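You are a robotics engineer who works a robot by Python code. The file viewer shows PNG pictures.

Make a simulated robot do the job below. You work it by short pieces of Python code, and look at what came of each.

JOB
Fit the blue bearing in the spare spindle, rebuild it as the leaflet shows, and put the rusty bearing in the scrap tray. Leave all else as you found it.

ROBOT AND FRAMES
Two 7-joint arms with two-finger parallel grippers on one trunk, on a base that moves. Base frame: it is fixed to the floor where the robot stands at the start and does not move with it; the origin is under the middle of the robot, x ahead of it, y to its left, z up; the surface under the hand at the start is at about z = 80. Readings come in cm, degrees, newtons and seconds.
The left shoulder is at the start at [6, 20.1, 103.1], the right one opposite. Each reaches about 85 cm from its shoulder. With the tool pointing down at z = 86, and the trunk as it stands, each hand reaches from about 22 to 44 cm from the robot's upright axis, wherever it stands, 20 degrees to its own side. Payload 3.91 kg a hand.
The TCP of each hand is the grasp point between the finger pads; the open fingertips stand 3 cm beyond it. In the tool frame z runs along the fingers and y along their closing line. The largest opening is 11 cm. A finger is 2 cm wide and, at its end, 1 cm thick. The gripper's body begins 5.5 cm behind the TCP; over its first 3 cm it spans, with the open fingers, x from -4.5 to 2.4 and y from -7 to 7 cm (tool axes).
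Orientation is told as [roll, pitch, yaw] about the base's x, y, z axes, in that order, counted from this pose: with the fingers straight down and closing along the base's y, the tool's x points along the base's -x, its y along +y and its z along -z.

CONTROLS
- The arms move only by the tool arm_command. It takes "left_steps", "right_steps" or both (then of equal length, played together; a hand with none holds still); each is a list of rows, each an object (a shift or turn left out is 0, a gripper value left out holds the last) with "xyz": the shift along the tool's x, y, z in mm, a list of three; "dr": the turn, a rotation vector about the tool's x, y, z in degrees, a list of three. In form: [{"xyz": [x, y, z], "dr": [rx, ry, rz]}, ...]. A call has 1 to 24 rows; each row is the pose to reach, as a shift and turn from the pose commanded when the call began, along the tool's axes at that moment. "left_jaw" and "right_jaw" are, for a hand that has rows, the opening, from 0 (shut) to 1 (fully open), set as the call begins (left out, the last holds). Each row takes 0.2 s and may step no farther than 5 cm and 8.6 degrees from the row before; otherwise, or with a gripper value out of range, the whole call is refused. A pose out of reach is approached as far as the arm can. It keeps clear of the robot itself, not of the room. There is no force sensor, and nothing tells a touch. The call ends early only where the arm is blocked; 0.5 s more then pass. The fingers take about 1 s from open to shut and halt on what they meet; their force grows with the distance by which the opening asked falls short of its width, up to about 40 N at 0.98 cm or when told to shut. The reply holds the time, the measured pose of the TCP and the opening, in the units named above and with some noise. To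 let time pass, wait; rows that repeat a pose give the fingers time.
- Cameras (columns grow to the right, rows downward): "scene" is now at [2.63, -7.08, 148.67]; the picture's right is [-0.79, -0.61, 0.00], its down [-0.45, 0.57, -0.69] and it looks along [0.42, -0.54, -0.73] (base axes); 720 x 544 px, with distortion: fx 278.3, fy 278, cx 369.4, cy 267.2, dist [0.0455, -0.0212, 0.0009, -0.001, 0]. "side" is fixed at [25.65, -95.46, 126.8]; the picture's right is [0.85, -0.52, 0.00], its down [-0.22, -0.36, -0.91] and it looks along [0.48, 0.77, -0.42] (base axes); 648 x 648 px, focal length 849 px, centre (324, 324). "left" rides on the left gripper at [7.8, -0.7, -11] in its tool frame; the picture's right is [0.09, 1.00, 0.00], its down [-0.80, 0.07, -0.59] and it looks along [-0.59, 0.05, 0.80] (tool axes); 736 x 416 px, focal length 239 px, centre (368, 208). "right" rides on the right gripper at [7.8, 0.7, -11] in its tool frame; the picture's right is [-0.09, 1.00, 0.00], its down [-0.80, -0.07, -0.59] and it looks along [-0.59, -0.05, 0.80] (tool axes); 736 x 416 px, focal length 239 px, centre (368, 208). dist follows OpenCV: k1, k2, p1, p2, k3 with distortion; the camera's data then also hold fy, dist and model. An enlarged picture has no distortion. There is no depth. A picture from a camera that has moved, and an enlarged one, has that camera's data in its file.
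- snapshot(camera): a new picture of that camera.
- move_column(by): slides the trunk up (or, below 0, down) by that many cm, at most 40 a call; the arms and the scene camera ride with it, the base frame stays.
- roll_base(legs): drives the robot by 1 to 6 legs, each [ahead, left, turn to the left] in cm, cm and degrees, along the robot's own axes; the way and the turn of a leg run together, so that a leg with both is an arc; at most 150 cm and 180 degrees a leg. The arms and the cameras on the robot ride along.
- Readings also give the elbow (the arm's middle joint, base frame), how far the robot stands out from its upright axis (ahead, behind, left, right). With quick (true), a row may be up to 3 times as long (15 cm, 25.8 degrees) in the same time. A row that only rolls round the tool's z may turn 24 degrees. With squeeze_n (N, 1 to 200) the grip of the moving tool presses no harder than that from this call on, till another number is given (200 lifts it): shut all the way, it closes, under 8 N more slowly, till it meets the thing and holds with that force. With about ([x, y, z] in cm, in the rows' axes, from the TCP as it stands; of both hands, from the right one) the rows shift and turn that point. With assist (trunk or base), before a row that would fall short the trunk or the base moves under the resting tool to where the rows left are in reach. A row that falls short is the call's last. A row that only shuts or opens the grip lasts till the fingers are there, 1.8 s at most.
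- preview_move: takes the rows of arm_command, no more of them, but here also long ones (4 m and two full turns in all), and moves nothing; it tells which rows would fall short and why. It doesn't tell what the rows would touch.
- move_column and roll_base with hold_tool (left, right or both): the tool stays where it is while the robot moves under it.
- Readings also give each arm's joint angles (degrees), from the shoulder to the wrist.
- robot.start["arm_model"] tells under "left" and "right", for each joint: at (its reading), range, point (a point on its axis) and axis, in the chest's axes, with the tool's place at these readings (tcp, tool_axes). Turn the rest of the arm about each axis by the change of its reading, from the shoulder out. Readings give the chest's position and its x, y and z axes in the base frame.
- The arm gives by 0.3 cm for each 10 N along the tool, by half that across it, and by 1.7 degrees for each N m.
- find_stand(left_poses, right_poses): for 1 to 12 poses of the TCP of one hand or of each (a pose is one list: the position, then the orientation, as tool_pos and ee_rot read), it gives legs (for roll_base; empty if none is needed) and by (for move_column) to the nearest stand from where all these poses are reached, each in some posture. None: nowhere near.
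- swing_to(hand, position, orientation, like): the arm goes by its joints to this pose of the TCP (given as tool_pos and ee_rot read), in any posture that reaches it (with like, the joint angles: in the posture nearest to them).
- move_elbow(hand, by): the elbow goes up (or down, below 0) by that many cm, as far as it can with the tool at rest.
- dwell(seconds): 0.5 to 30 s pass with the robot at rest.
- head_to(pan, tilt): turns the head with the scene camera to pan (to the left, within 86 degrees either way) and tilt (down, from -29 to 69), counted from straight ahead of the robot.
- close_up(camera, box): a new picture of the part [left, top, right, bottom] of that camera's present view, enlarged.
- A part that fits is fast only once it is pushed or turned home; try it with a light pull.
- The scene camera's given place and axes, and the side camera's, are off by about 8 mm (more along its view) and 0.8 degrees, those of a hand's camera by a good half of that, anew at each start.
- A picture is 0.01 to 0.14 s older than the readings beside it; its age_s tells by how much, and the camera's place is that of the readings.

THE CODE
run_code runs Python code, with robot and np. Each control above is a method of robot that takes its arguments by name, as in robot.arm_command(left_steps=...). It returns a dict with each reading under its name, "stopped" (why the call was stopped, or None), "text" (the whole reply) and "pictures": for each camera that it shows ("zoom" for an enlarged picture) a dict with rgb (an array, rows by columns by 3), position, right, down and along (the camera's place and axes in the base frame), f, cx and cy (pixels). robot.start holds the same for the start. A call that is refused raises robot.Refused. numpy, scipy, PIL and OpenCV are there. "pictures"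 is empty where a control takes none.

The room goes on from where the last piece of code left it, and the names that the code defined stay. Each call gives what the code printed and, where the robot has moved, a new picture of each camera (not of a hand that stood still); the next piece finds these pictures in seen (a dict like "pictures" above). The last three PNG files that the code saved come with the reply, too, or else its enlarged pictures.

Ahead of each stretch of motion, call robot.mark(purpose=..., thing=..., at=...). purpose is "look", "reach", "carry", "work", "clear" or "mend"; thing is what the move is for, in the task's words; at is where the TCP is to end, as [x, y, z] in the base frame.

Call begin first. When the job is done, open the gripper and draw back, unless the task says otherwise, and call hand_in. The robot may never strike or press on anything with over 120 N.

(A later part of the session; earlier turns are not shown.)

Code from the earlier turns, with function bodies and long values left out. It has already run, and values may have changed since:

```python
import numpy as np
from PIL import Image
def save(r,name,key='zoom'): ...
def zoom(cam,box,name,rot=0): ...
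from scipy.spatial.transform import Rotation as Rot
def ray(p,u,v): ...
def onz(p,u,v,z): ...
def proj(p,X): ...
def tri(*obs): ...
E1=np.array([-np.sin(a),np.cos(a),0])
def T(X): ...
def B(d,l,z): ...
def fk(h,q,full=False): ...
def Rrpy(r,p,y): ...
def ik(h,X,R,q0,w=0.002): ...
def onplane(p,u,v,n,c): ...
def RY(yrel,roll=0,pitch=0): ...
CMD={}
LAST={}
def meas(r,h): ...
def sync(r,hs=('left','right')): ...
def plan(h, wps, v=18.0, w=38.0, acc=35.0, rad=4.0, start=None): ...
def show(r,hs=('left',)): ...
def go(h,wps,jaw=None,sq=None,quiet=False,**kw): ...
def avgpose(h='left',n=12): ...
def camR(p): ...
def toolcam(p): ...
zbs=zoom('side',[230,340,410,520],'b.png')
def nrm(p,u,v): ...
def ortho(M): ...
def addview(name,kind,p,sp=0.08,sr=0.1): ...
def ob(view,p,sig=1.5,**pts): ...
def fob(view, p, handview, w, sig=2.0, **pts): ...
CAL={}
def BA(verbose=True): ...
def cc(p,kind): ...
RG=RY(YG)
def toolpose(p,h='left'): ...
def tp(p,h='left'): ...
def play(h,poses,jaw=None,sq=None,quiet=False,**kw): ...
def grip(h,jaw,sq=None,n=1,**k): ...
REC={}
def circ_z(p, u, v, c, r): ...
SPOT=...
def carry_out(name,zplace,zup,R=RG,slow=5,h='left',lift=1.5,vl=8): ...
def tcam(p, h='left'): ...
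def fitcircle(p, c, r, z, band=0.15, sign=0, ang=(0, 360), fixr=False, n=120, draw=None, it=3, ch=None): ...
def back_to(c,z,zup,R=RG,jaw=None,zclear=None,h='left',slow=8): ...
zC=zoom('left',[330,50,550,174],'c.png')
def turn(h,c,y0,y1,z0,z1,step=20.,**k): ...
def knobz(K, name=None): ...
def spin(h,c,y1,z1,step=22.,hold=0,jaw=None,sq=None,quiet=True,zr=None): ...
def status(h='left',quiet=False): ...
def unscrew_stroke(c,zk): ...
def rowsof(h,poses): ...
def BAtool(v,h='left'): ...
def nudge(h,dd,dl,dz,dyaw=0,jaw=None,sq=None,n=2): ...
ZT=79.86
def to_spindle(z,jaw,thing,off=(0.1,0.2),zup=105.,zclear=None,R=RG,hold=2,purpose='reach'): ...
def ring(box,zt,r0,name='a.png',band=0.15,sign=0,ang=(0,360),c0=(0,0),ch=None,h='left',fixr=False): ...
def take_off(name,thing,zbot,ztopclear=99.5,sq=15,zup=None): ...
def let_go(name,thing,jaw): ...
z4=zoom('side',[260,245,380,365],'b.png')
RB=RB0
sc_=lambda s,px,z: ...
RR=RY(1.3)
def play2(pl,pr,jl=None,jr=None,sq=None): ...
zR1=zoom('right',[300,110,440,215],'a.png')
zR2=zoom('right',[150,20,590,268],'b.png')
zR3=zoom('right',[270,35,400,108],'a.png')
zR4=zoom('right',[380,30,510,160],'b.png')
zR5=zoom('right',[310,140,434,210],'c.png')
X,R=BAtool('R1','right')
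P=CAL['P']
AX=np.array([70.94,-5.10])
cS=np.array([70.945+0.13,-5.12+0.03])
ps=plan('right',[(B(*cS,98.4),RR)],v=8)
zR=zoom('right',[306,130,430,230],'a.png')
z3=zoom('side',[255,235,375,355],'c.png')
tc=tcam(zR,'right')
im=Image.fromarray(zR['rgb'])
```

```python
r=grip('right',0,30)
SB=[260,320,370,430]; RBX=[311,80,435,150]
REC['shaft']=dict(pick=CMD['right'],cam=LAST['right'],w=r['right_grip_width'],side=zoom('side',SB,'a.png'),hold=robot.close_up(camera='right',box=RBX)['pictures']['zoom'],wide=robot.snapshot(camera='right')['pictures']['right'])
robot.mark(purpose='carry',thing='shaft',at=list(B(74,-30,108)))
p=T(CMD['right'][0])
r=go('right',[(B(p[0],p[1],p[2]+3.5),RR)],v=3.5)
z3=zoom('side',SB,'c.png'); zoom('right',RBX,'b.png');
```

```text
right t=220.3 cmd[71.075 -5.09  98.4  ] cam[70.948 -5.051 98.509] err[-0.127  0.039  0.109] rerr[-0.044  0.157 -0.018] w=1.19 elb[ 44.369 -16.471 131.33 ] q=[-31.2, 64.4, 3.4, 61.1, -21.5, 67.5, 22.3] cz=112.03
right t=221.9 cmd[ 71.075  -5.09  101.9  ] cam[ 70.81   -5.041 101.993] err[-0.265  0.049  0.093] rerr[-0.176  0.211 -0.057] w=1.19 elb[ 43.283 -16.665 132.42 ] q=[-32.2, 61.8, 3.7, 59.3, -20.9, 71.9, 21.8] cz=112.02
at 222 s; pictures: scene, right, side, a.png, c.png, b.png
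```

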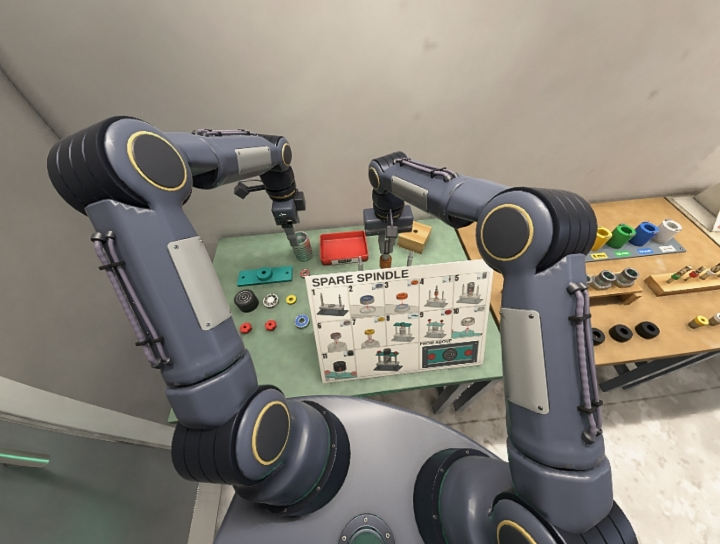

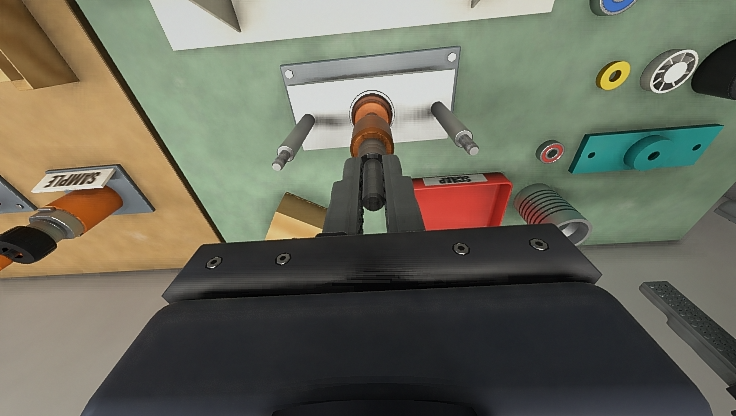

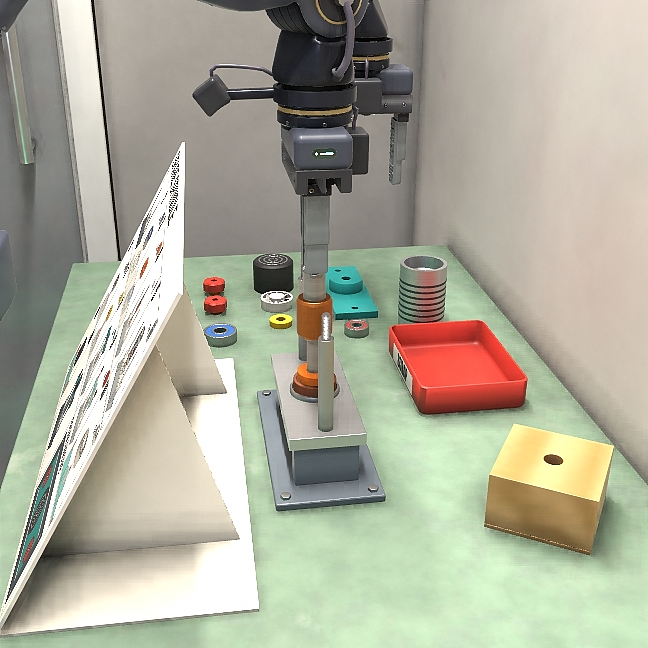

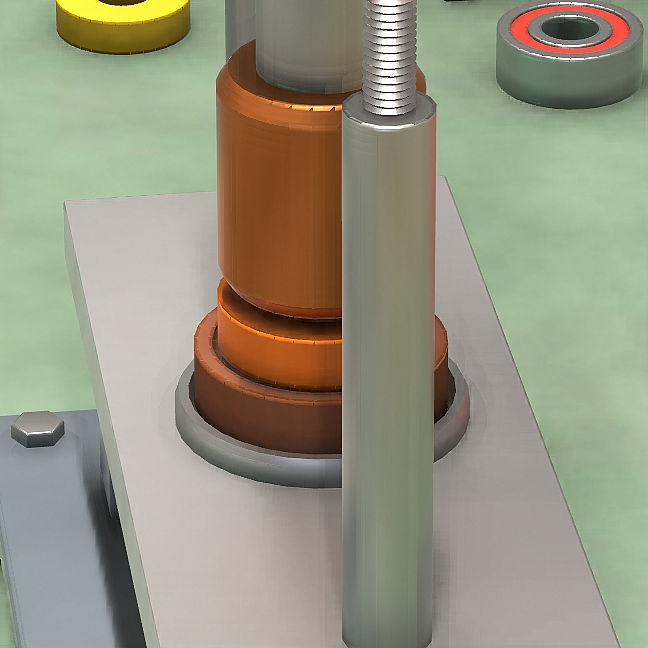

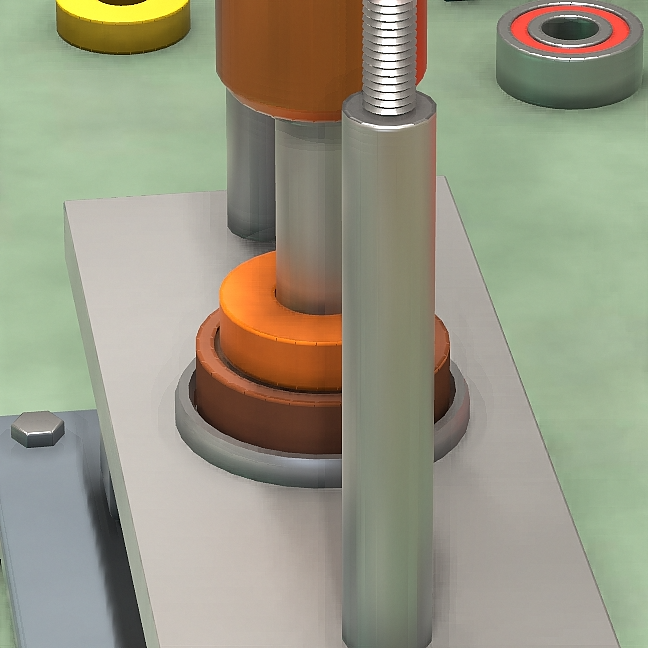

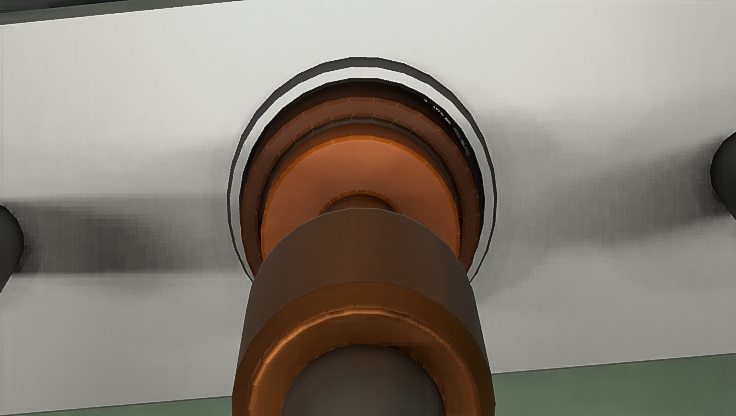

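```python
REC['shaft']['side35']=z3
r=go('right',[(B(p[0],p[1],p[2]+7.5),RR)],v=5)
z3=zoom('side',SB,'c.png'); zR=zoom('right',RBX,'b.png'); REC['shaft'].update(side75=z3,hold75=zR)
```

```text
right t=223.3 cmd[ 71.075  -5.09  105.9  ] cam[ 71.019  -4.949 106.05 ] err[-0.056  0.141  0.15 ] rerr[-0.19   0.234  0.003] w=1.19 elb[ 42.781 -16.332 133.32 ] q=[-33.4, 59.7, 4.0, 55.8, -20.3, 77.5, 21.1] cz=112.02
at 223 s; pictures: scene, right, side, c.png, b.png
```

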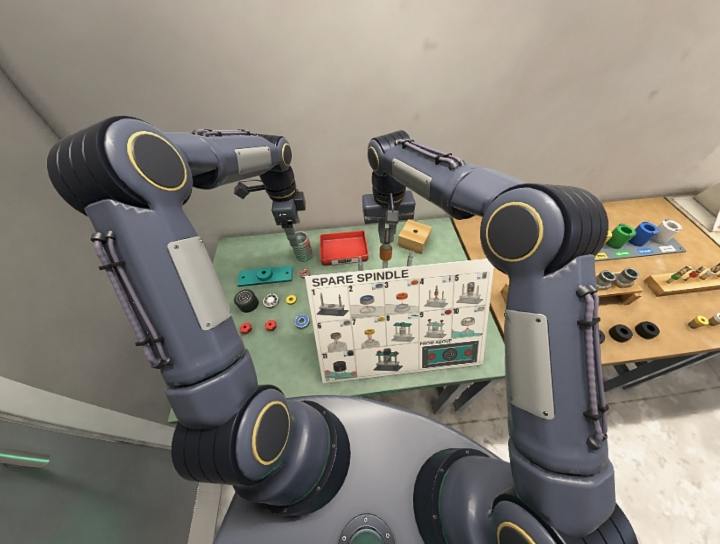

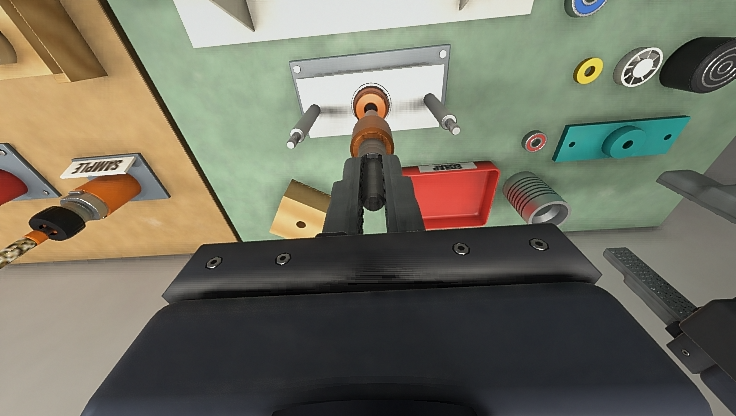

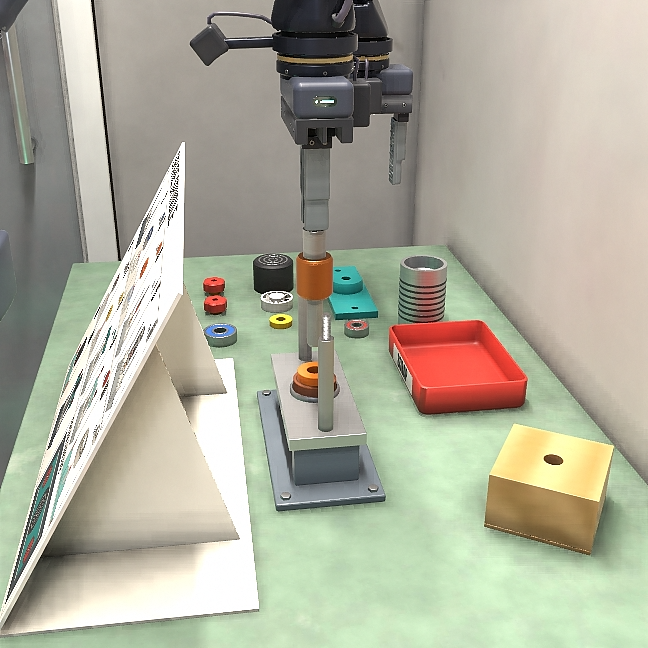

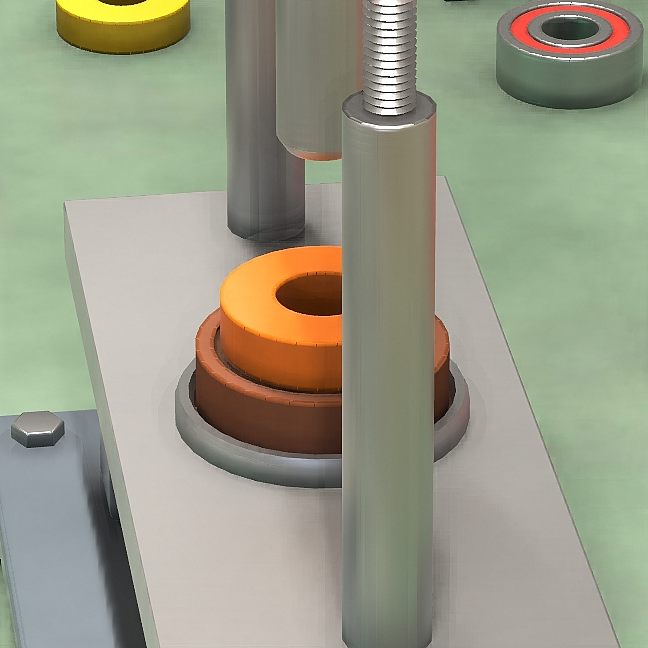

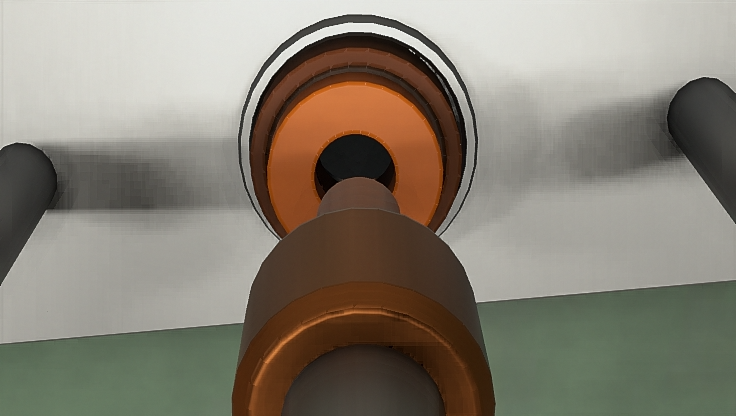

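```python
s3=cc(z3,'side'); print('shaft end',circ_z(s3,323,160,AX,0.55),circ_z(s3,323,150,AX,0.75))
p=T(CMD['right'][0])
pr=plan('right',[(B(p[0],p[1],115.5),RR),(B(73.5,-30,114),RR)],rad=2.5)
c=AX+[0.1,0.15]
robot.mark(purpose='reach',thing='orange spacer',at=list(B(*AX,90.6)))
pl=[CMD['left']]*6+plan('left',[(B(*c,104),RG),(B(*c,92.5),RG,14),(B(*c,90.72),RG,5)],rad=2.5)
print(len(pl),len(pr), min(T(a_[0])[1]-T(pr[min(i,len(pr)-1)][0])[1] for i,a_ in enumerate(pl)))
r=play2(pl+[pl[-1]]*2,pr,jl=5.2)
z2,o=ring(RB,[90.62-88.36]*2,[1.7,0.85],'b.png',band=.2); z3=zoom('side',SB,'c.png')
```

```text
shaft end [70.897 -5.648 91.046] [70.874 -5.847 91.324]
21 12 24.089999999999996
left [71.04 -4.95 90.72] t=228.7 yaw=-89 z=90.72 err[-0.237 -0.104 -0.05 ] rerr[-0.08   0.009 -0.062] w=5.19 q7=-39.8 elb[ 55.861  12.341 132.61 ]
right [ 73.5 -30.  114. ] t=228.7 yaw=-89 z=114.00 err[-0.102  0.117 -0.023] rerr[-0.159  0.247 -0.026] w=1.19 q7=-7.6 elb[ 42.268 -26.471 131.77 ]
ring z=2.26 c=[0.007 0.098] r=1.688 res=0.003
ring z=2.26 c=[0.002 0.099] r=0.782 res=0.001
at 229 s; pictures: scene, right, left, side, b.png, c.png
```

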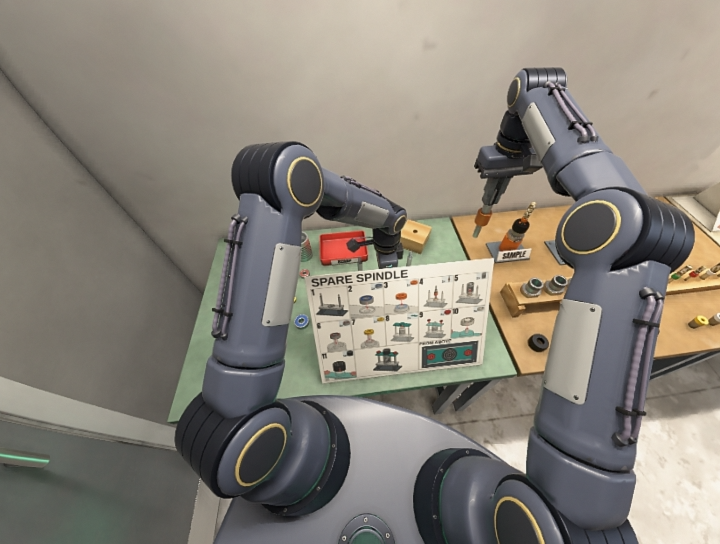

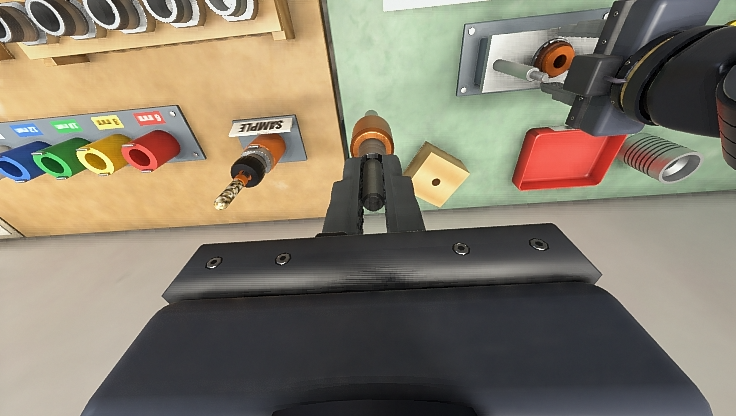

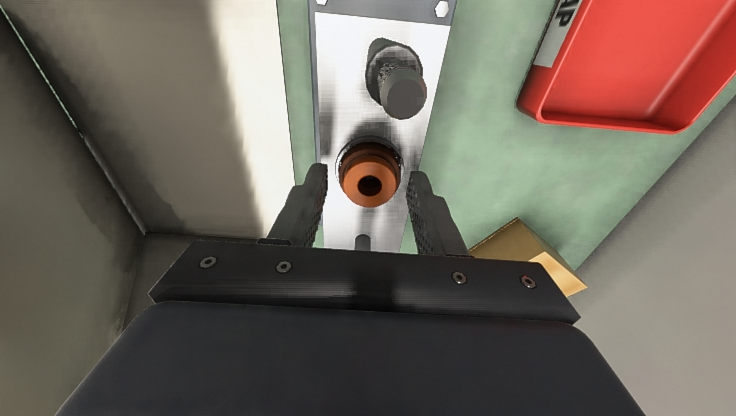

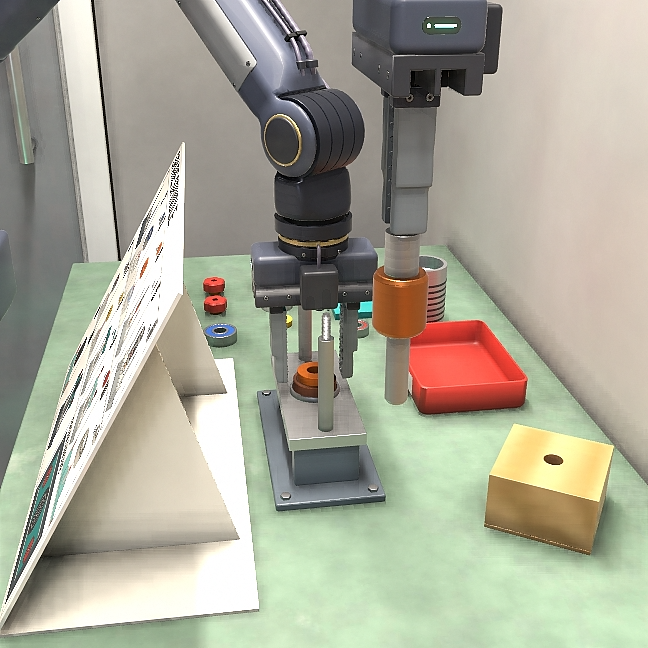

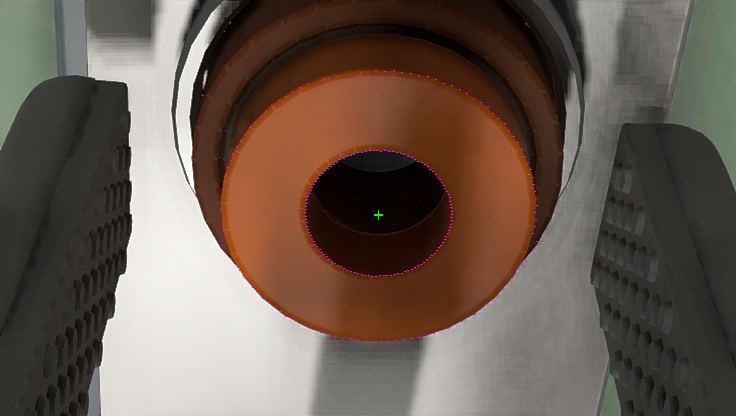

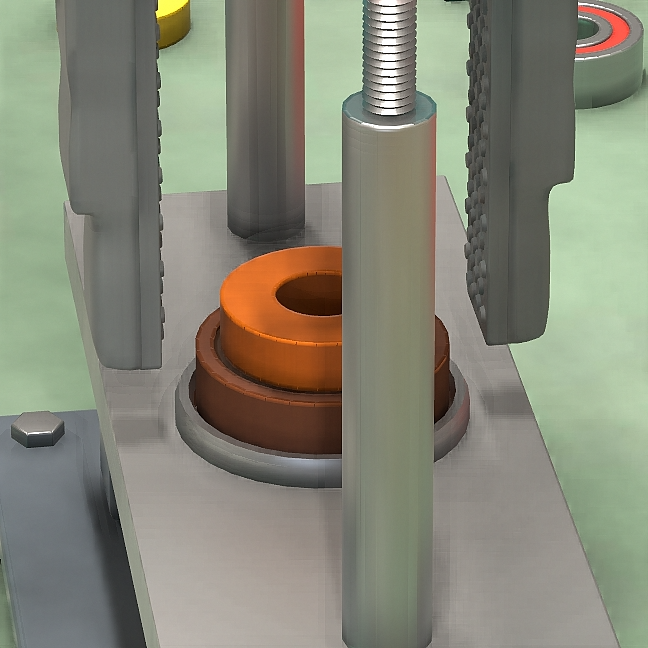

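```python
s3=cc(z3,'side'); print('fingertip',T(onplane(s3,162,368,E1,-6.13)),T(onplane(s3,486,345,E1,-6.0)))
# clearance of the left arm from the leaflet
def armpts(h,pos,R,q0):
    r=LAST['r']; C=np.array(r['chest position']); A=np.array(r['chest axes']).T
    q,e=ik(h,A.T@(pos-C),A.T@R,np.array(q0,float)); X,Rt,pts=fk(h,q,True)
    return [T(C+A@p_) for p_ in pts],q,e
LF=np.array([[43+16.5*t,l,80+27.3*t] for t in np.linspace(0,1,20) for l in np.linspace(-28,14,30)])
def segd(a_,b_):
    t=np.clip((LF-a_)@(b_-a_)/((b_-a_)@(b_-a_)),0,1); return np.linalg.norm(LF-(a_+t[:,None]*(b_-a_)),axis=1).min()
for name,c_,z_,q0 in [('ora',(78.5,14.5),83.1,[10,56,-5,80,-23,40,-65]),('tray',(87.5,8),84,[5,62,-3,55,-20,55,-60]),('blue',(62,20.2),83.1,[10,40,-15,122,-25,13,-55]),('blue',(62,20.2),83.1,[15,42,-9,118,-35,18,-55])]:
    pts,q,e=armpts('left',B(*c_,z_),RG,q0); print(name,'e',round(e,3),'q',q.round(0),'elbow',pts[3],'fore',segd(pts[3],pts[5]).round(1),'upper',segd(pts[1],pts[3]).round(1),'hand',segd(pts[5],np.r_[c_,z_+6]).round(1))
print('now',segd(T(LAST['r']['left_elbow']),T(CMD['left'][0])+[0,0,20.5]))
print([T(onz(cc(seen['left'],'left'),u,v,83.4)) for u,v in [(537,123),(690,131)]])
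```

```text
fingertip [68.201 -6.13  87.691] [73.53  -6.    87.678]
ora e 0.0 q [ 11.  56.  -6.  82. -23.  39. -65.] elbow [ 60.41   22.402 127.768] fore 13.6 upper 19.4 hand 19.4
tray e 0.0 q [  8.  71.  -2.  50. -21.  58. -67.] elbow [ 62.937  17.864 121.026] fore 13.5 upper 13.1 hand 28.1
blue e 0.0 q [  7.  44. -18. 120. -31.  13. -59.] elbow [ 56.072  23.601 134.048] fore 6.8 upper 24.1 hand 7.4
blue e 0.0 q [ 10.  43. -15. 120. -38.  14. -52.] elbow [ 56.063  24.574 133.922] fore 6.9 upper 24.2 hand 7.4
now 11.695329493242896
[array([82.956, -1.293, 83.4  ]), array([94.626, -0.635, 83.4  ])]
at 229 s; pictures: none, as the robot has not moved
```

```python
r=nudge('left',0.1,0,-0.08)
SPOT['ora']=(78.0,14.5)
def take_off(name,thing,zbot,ztopclear=99.5,sq=15,slow=1.5,place=True,sag=0.03):
    r=grip('left',0,sq)
    p=T(CMD['left'][0]); R=CMD['left'][1]
    REC[name]=dict(pick=CMD['left'],cam=LAST['left'],w=r['left_grip_width'],hold=robot.close_up(camera='left',box=RB)['pictures']['zoom'])
    s=SPOT[name]; zpl=p[2]-(zbot-ZT); zf=p[2]+ztopclear-zbot
    robot.mark(purpose='carry',thing=thing,at=list(B(*s,zpl)))
    lm=min(8,s[1]-1); f=(lm-p[1])/(s[1]-p[1])
    r=go('left',[(B(p[0],p[1],p[2]+slow),R,4),(B(p[0],p[1],zf+2),R),(B(p[0]+(s[0]-p[0])*f,lm,zf+2),R),(B(*s,zpl+12),R),(B(*s,zpl+1.3),R),(B(*s,zpl+sag),R,4)],rad=2.5)
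    return r
r=take_off('ora','orange spacer',87.44,sag=0.0)
Image.fromarray(REC['ora']['hold']['rgb']).save('a.png'); zoom('left',RB,'b.png'); z3=zoom('side',SB,'c.png')
```

```text
left t=229.2 cmd[71.14 -4.95 90.64] cam[71.044 -5.088 90.583] err[-0.096 -0.138 -0.057] rerr[-0.089 -0.09  -0.071] w=5.19 elb[ 55.645  12.331 132.6  ] q=[-13.8, 54.6, -3.4, 85.0, -23.4, 46.8, -39.9] cz=112.12
left t=231.5 cmd[71.14 -4.95 90.64] cam[71.113 -5.151 90.666] err[-0.027 -0.201  0.026] rerr[ 0.092  0.095 -0.033] w=3.37 elb[ 55.485  12.226 132.47 ] q=[-13.8, 54.7, -3.4, 84.8, -23.4, 47.1, -39.9] cz=112.12
left t=235.7 cmd[78.   14.5  83.06] cam[77.815 14.529 83.05 ] err[-0.185  0.029 -0.01 ] rerr[-0.105  0.277 -0.003] w=3.37 elb[ 60.044  22.832 128.05 ] q=[11.4, 55.3, -5.5, 83.6, -23.9, 38.7, -64.6] cz=112.12
at 236 s; pictures: scene, left, side, a.png, b.png, c.png
```

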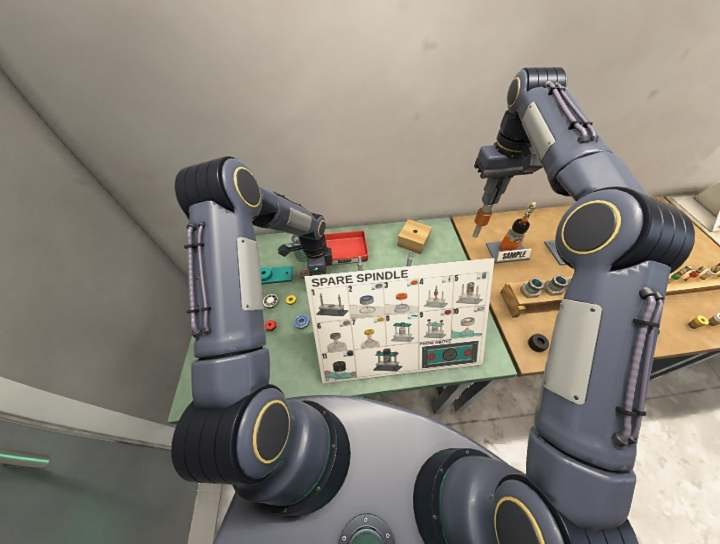

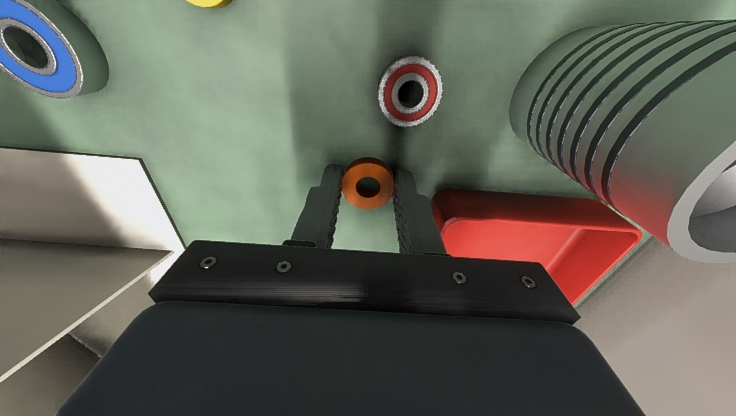

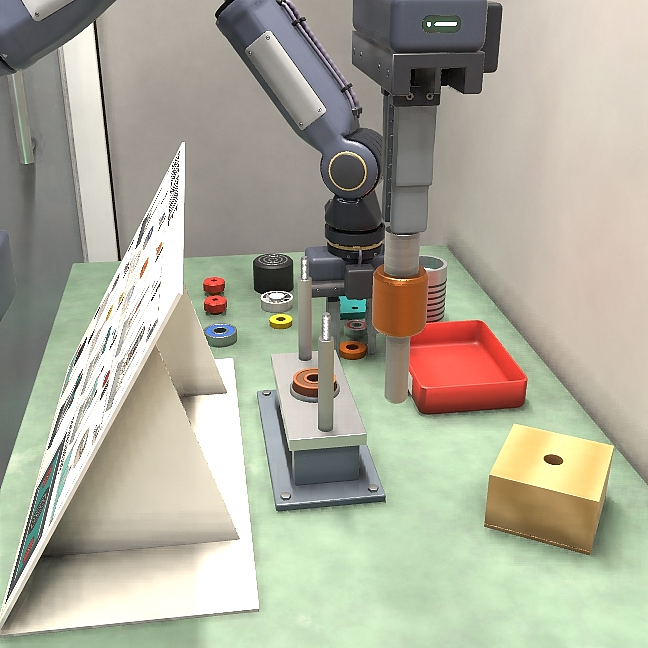

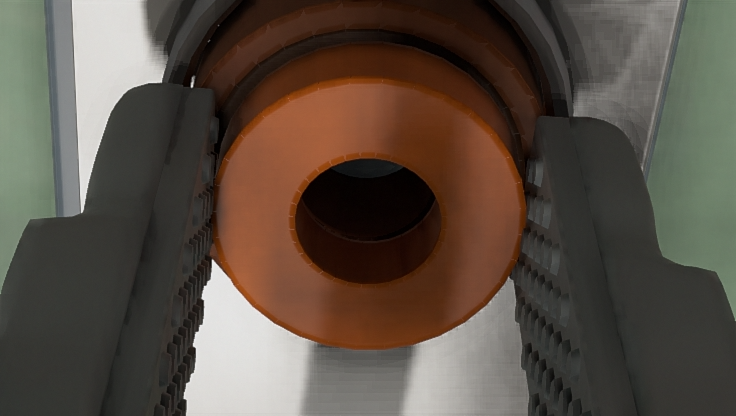

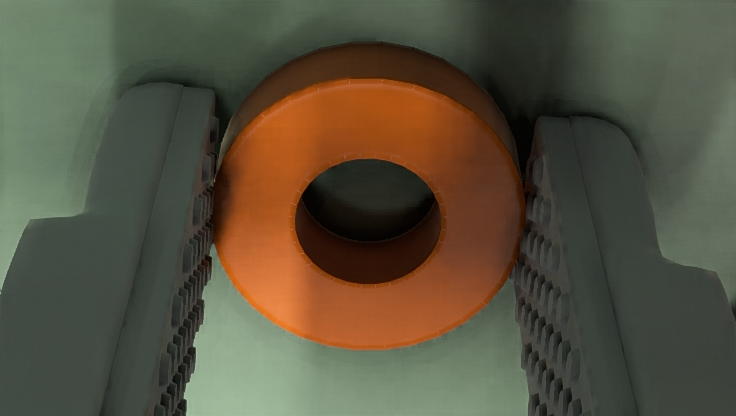

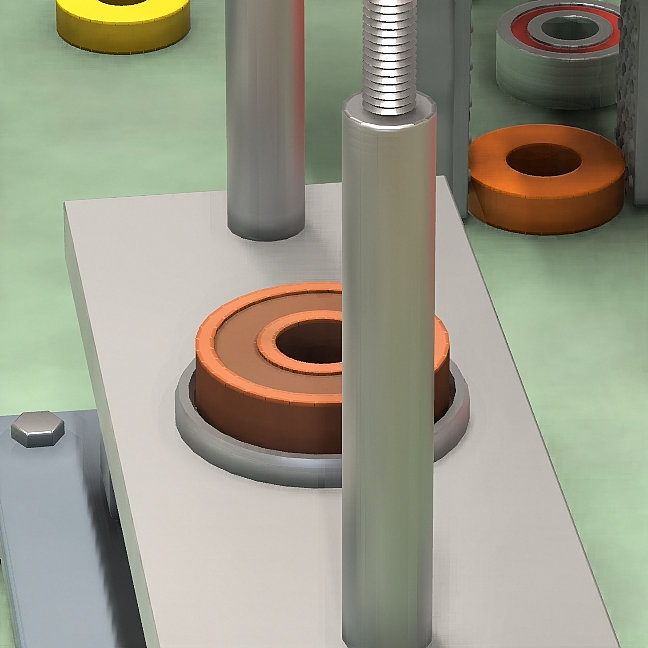

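```python
let_go('ora','orange spacer',5.4)
Image.fromarray(REC['ora']['pic']['rgb']).save('a.png')
r=to_spindle(89.8,5.9,'rusty bearing',zclear=96,off=(0.18,0.15),zup=104.5)
z2,o=ring([296,135,440,217],[89.75-87.44]*2,[2.08,0.78],'b.png',band=.2); z3=zoom('side',SB,'c.png')
```

```text
left t=236.5 cmd[78.   14.5  83.06] cam[77.845 14.489 82.917] err[-0.155 -0.011 -0.143] rerr[-0.258 -0.101 -0.176] w=5.42 elb[ 60.005  22.628 128.52 ] q=[11.3, 55.2, -5.7, 84.1, -24.1, 37.9, -64.4] cz=112.12
left t=240.6 cmd[71.12 -4.95 89.8 ] cam[70.902 -5.034 89.705] err[-0.218 -0.084 -0.095] rerr[-0.041  0.048 -0.044] w=5.93 elb[ 55.886  12.067 132.12 ] q=[-13.5, 55.7, -3.4, 84.9, -23.7, 45.9, -39.6] cz=112.11
ring z=2.31 c=[-0.062  0.003] r=2.105 res=0.003
ring z=2.31 c=[-0.065  0.003] r=0.780 res=0.002
at 241 s; pictures: scene, left, side, a.png, b.png, c.png
```

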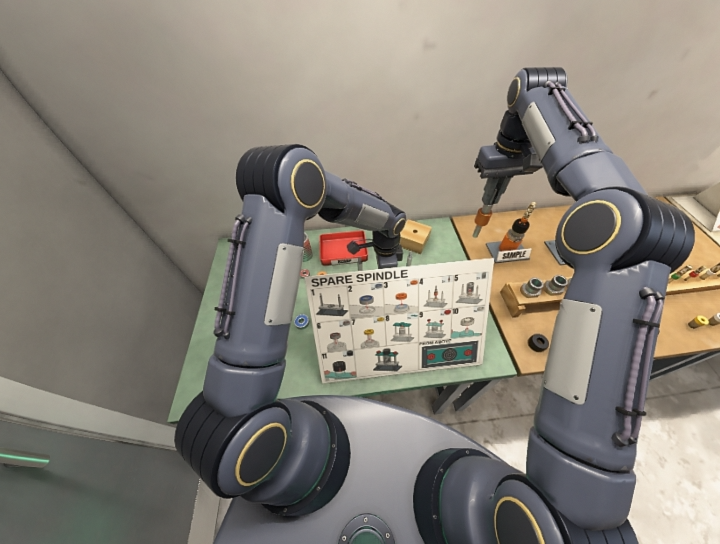

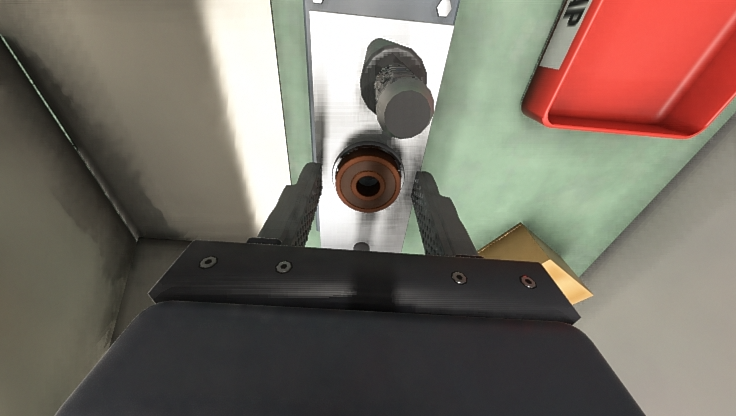

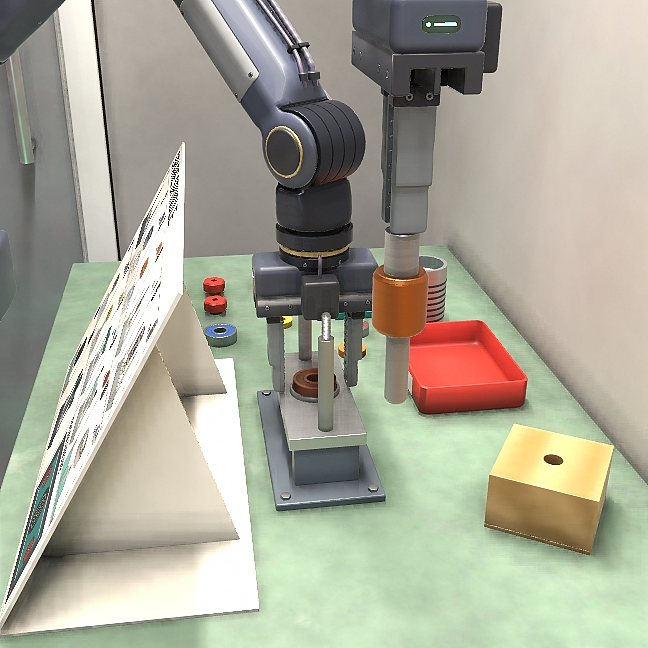

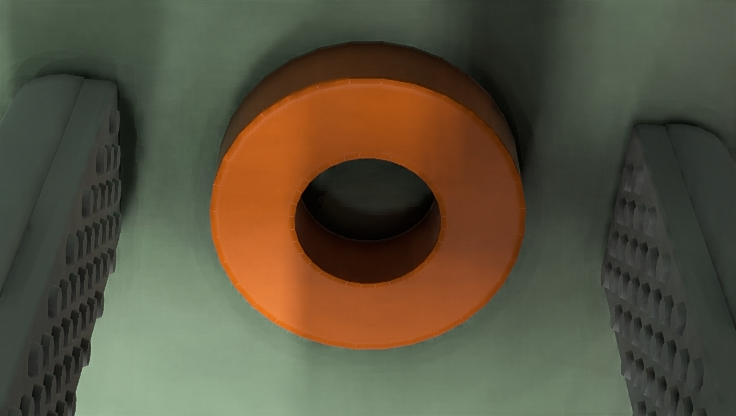

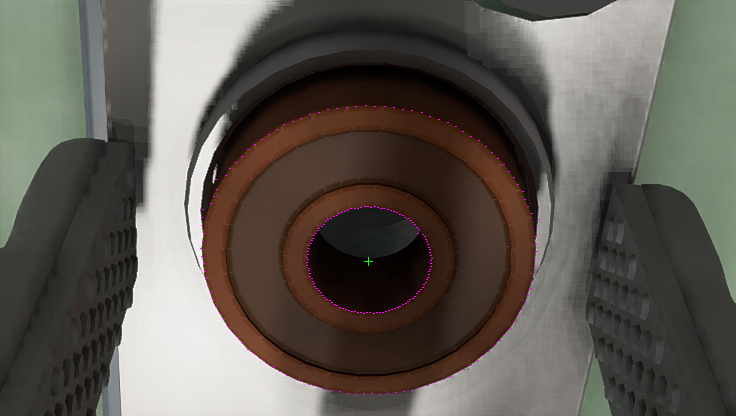

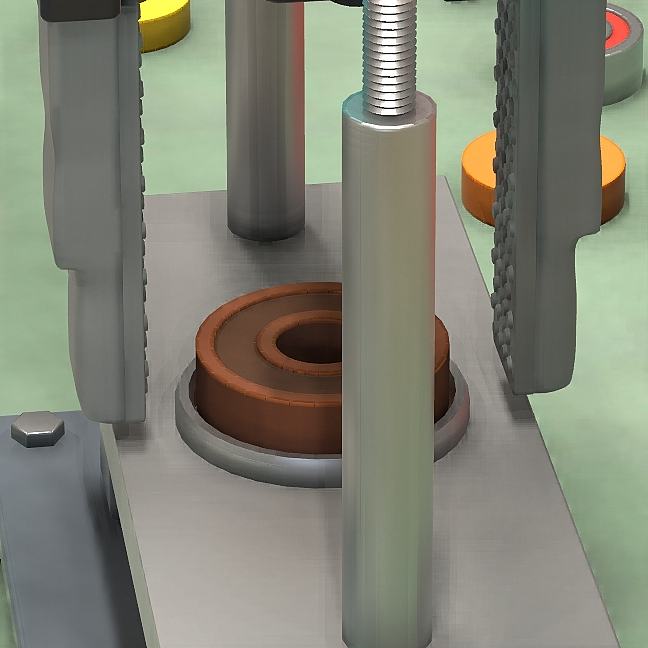

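```python
s3=cc(z3,'side'); print('fingertip',T(onplane(s3,146,421,E1,-6.05)),T(onplane(s3,514,394,E1,-5.93)))
r=grip('left',0,18)
BB=[296,135,440,217]
p=T(CMD['left'][0]); R=CMD['left'][1]
REC['rusty']=dict(pick=CMD['left'],cam=LAST['left'],w=r['left_grip_width'],hold=zoom('left',BB,'a.png'),side=robot.close_up(camera='side',box=SB)['pictures']['zoom'])
robot.mark(purpose='carry',thing='rusty bearing',at=list(B(88.8,6,84.0)))
r=go('left',[(B(p[0],p[1],p[2]+3.0),R)],v=4)
z2=zoom('left',[296,105,440,217],'b.png'); z3=zoom('side',SB,'c.png')
```

```text
fingertip [67.93  -6.05  86.683] [74.017 -5.93  86.691]
left t=242.3 cmd[71.12 -4.95 89.8 ] cam[70.911 -4.974 89.705] err[-0.209 -0.024 -0.095] rerr[ 0.068  0.371 -0.194] w=4.15 elb[ 55.886  12.067 132.12 ] q=[-13.4, 55.8, -3.3, 84.7, -23.6, 46.3, -39.8] cz=112.11
left t=243.7 cmd[71.12 -4.95 92.8 ] cam[70.897 -5.07  92.822] err[-0.223 -0.12   0.022] rerr[ 0.18   0.259 -0.127] w=4.15 elb[ 54.836  12.909 133.68 ] q=[-14.2, 52.3, -2.6, 84.7, -23.0, 50.0, -40.2] cz=112.11
at 244 s; pictures: scene, left, side, a.png, b.png, c.png
```

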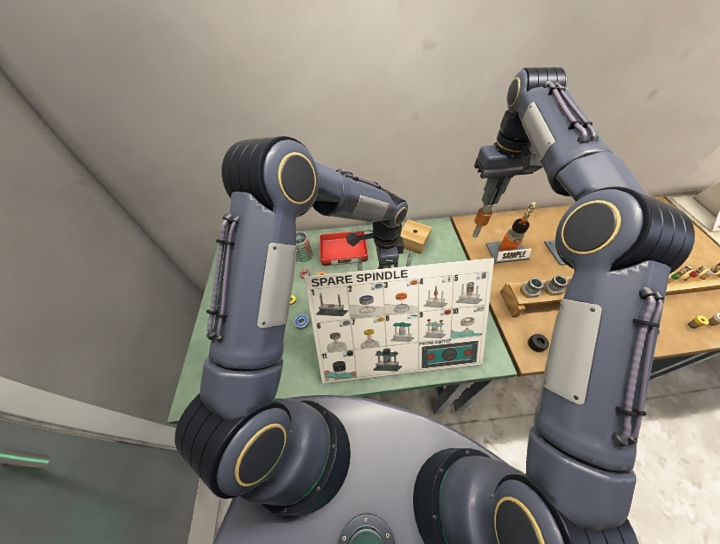

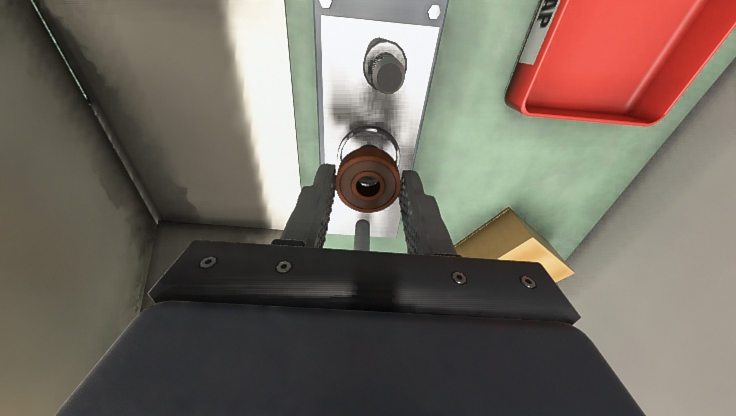

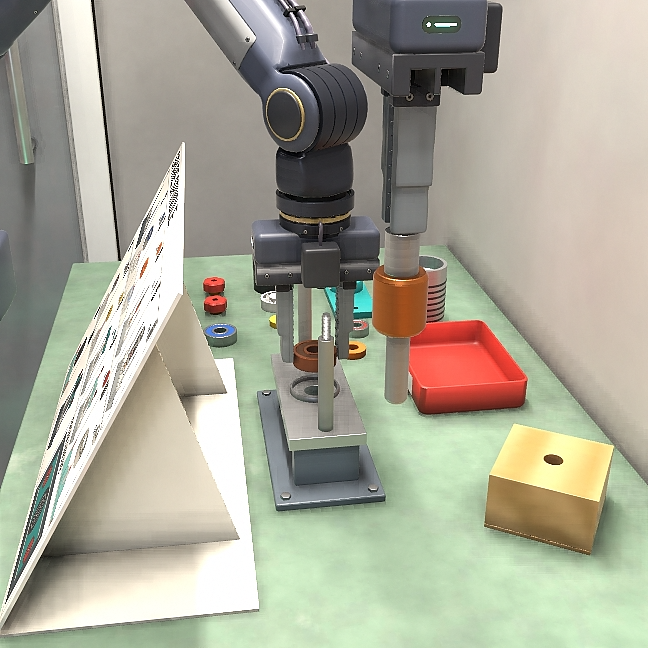

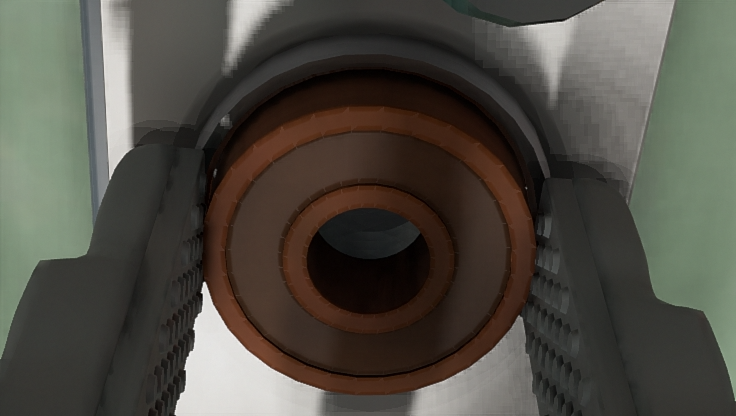

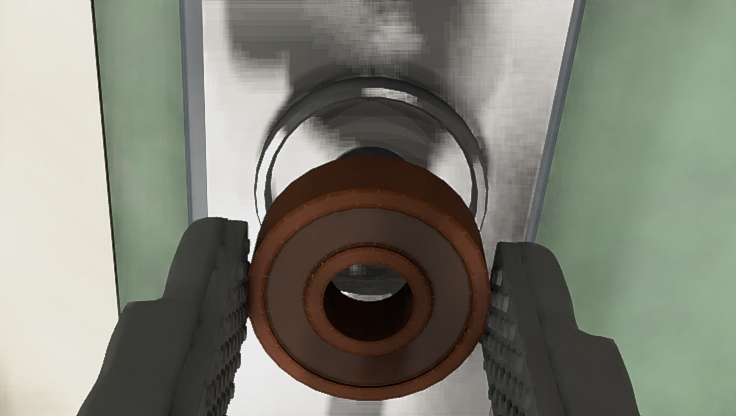

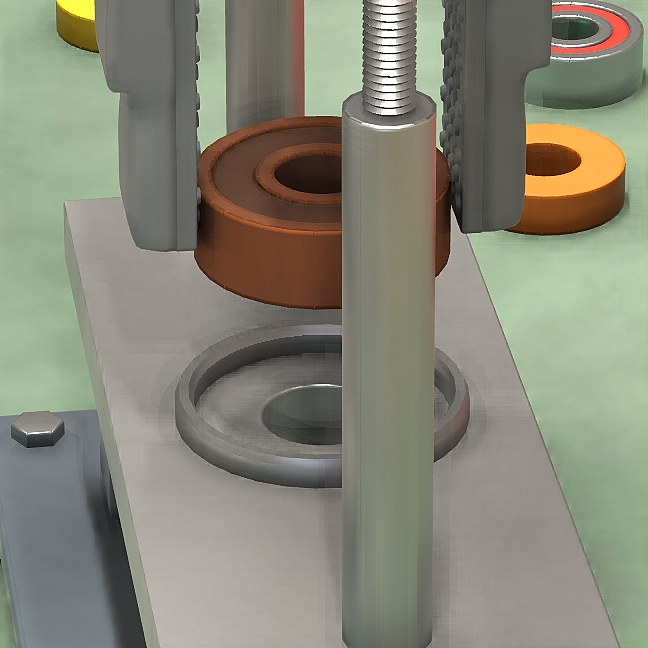

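```python
REC['seat_side']=z3; REC['seat_hand']=z2
p=T(CMD['left'][0]); s=(88.8,6.0)
ps=plan('left',[(B(p[0],p[1],97.5),R),(B(81,-1,97),R),(B(*s,92),R),(B(*s,85.3),R),(B(*s,84.0),R,4)],rad=2.5)
print(robot.preview_move(left_steps=rowsof('left',ps))['text'])
r=play('left',ps)
za=zoom('left',BB,'a.png'); z3=zoom('side',[385,290,535,440],'c.png')
```

```text
every row is in reach
left t=246.7 cmd[88.8  6.  84. ] cam[88.711  5.803 83.858] err[-0.089 -0.197 -0.142] rerr[ 0.063  0.253 -0.135] w=4.15 elb[ 62.847  16.406 119.49 ] q=[7.3, 73.9, -1.1, 43.1, -21.4, 61.9, -66.3] cz=112.12
at 247 s; pictures: scene, left, side, a.png, c.png
```

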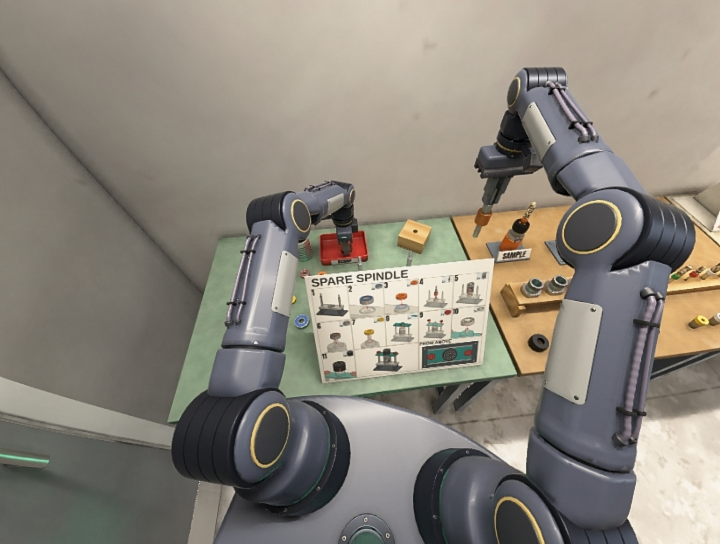

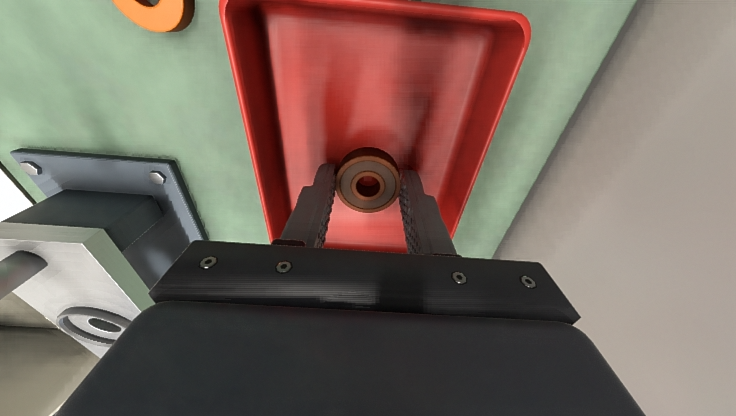

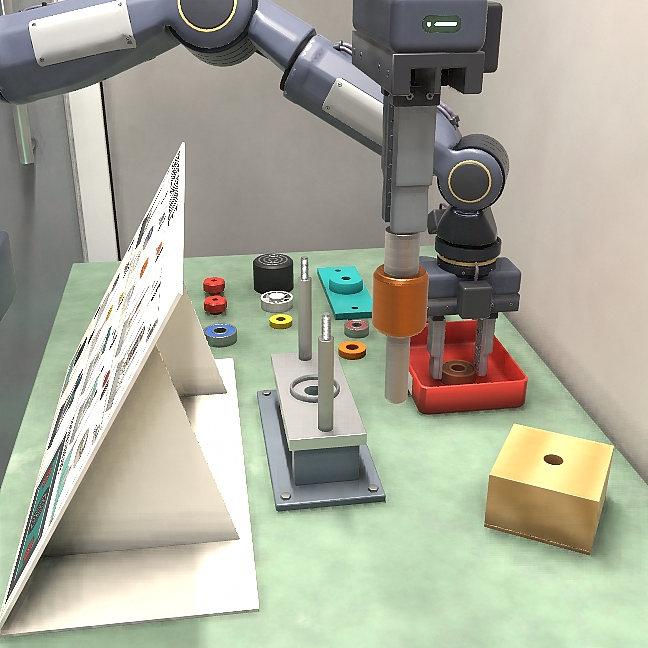

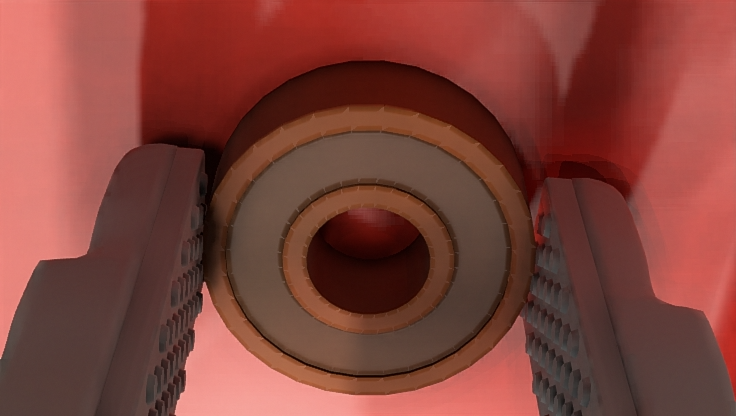

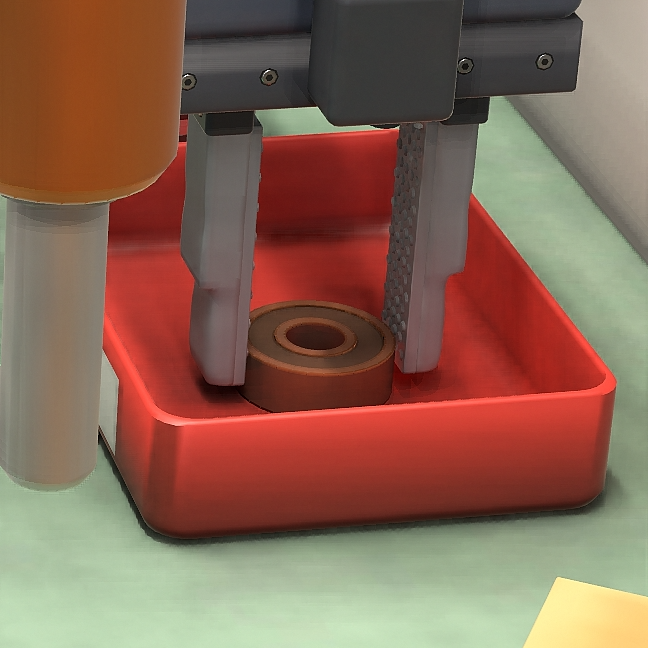

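```python
robot.mark(purpose='clear',thing='rusty bearing',at=list(B(88.8,6,94)))
r=grip('left',5.9); zoom('left',BB,'a.png')
cB=np.array([61.99,20.22])+[0.08,0.12]
robot.mark(purpose='reach',thing='blue bearing',at=list(B(61.99,20.22,83.6)))
ps=plan('left',[(B(88.3,6,95),RG),(B(69,23.5,95),RG),(B(*cB,88.5),RG),(B(*cB,85),RG),(B(*cB,83.68),RG,5)],rad=3)
print(robot.preview_move(left_steps=rowsof('left',ps[:24]))['text'])
r=play('left',ps+[ps[-1]]*2)
z2,o=ring(BB,[2.33]*2,[2.08,0.78],'b.png',band=.25); z3=zoom('side',[165,260,275,370],'c.png')
```

```text
left t=247.4 cmd[88.8  6.  84. ] cam[88.693  5.806 83.825] err[-0.107 -0.194 -0.175] rerr[ 0.075  0.346 -0.136] w=5.86 elb[ 62.847  16.406 119.49 ] q=[7.3, 74.0, -1.1, 43.1, -21.4, 62.0, -66.3] cz=111.94
every row is in reach
left t=251.6 cmd[62.07 20.34 83.68] cam[61.884 20.142 83.584] err[-0.186 -0.198 -0.096] rerr[ 0.02   0.23  -0.064] w=5.86 elb[ 55.277  24.86  134.69 ] q=[9.5, 41.5, -15.3, 120.5, -36.5, 14.7, -54.1] cz=111.87
ring z=2.33 c=[-0.08   0.055] r=2.035 res=0.006
ring z=2.33 c=[-0.109  0.056] r=0.789 res=0.012
at 252 s; pictures: scene, left, side, a.png, b.png, c.png
```

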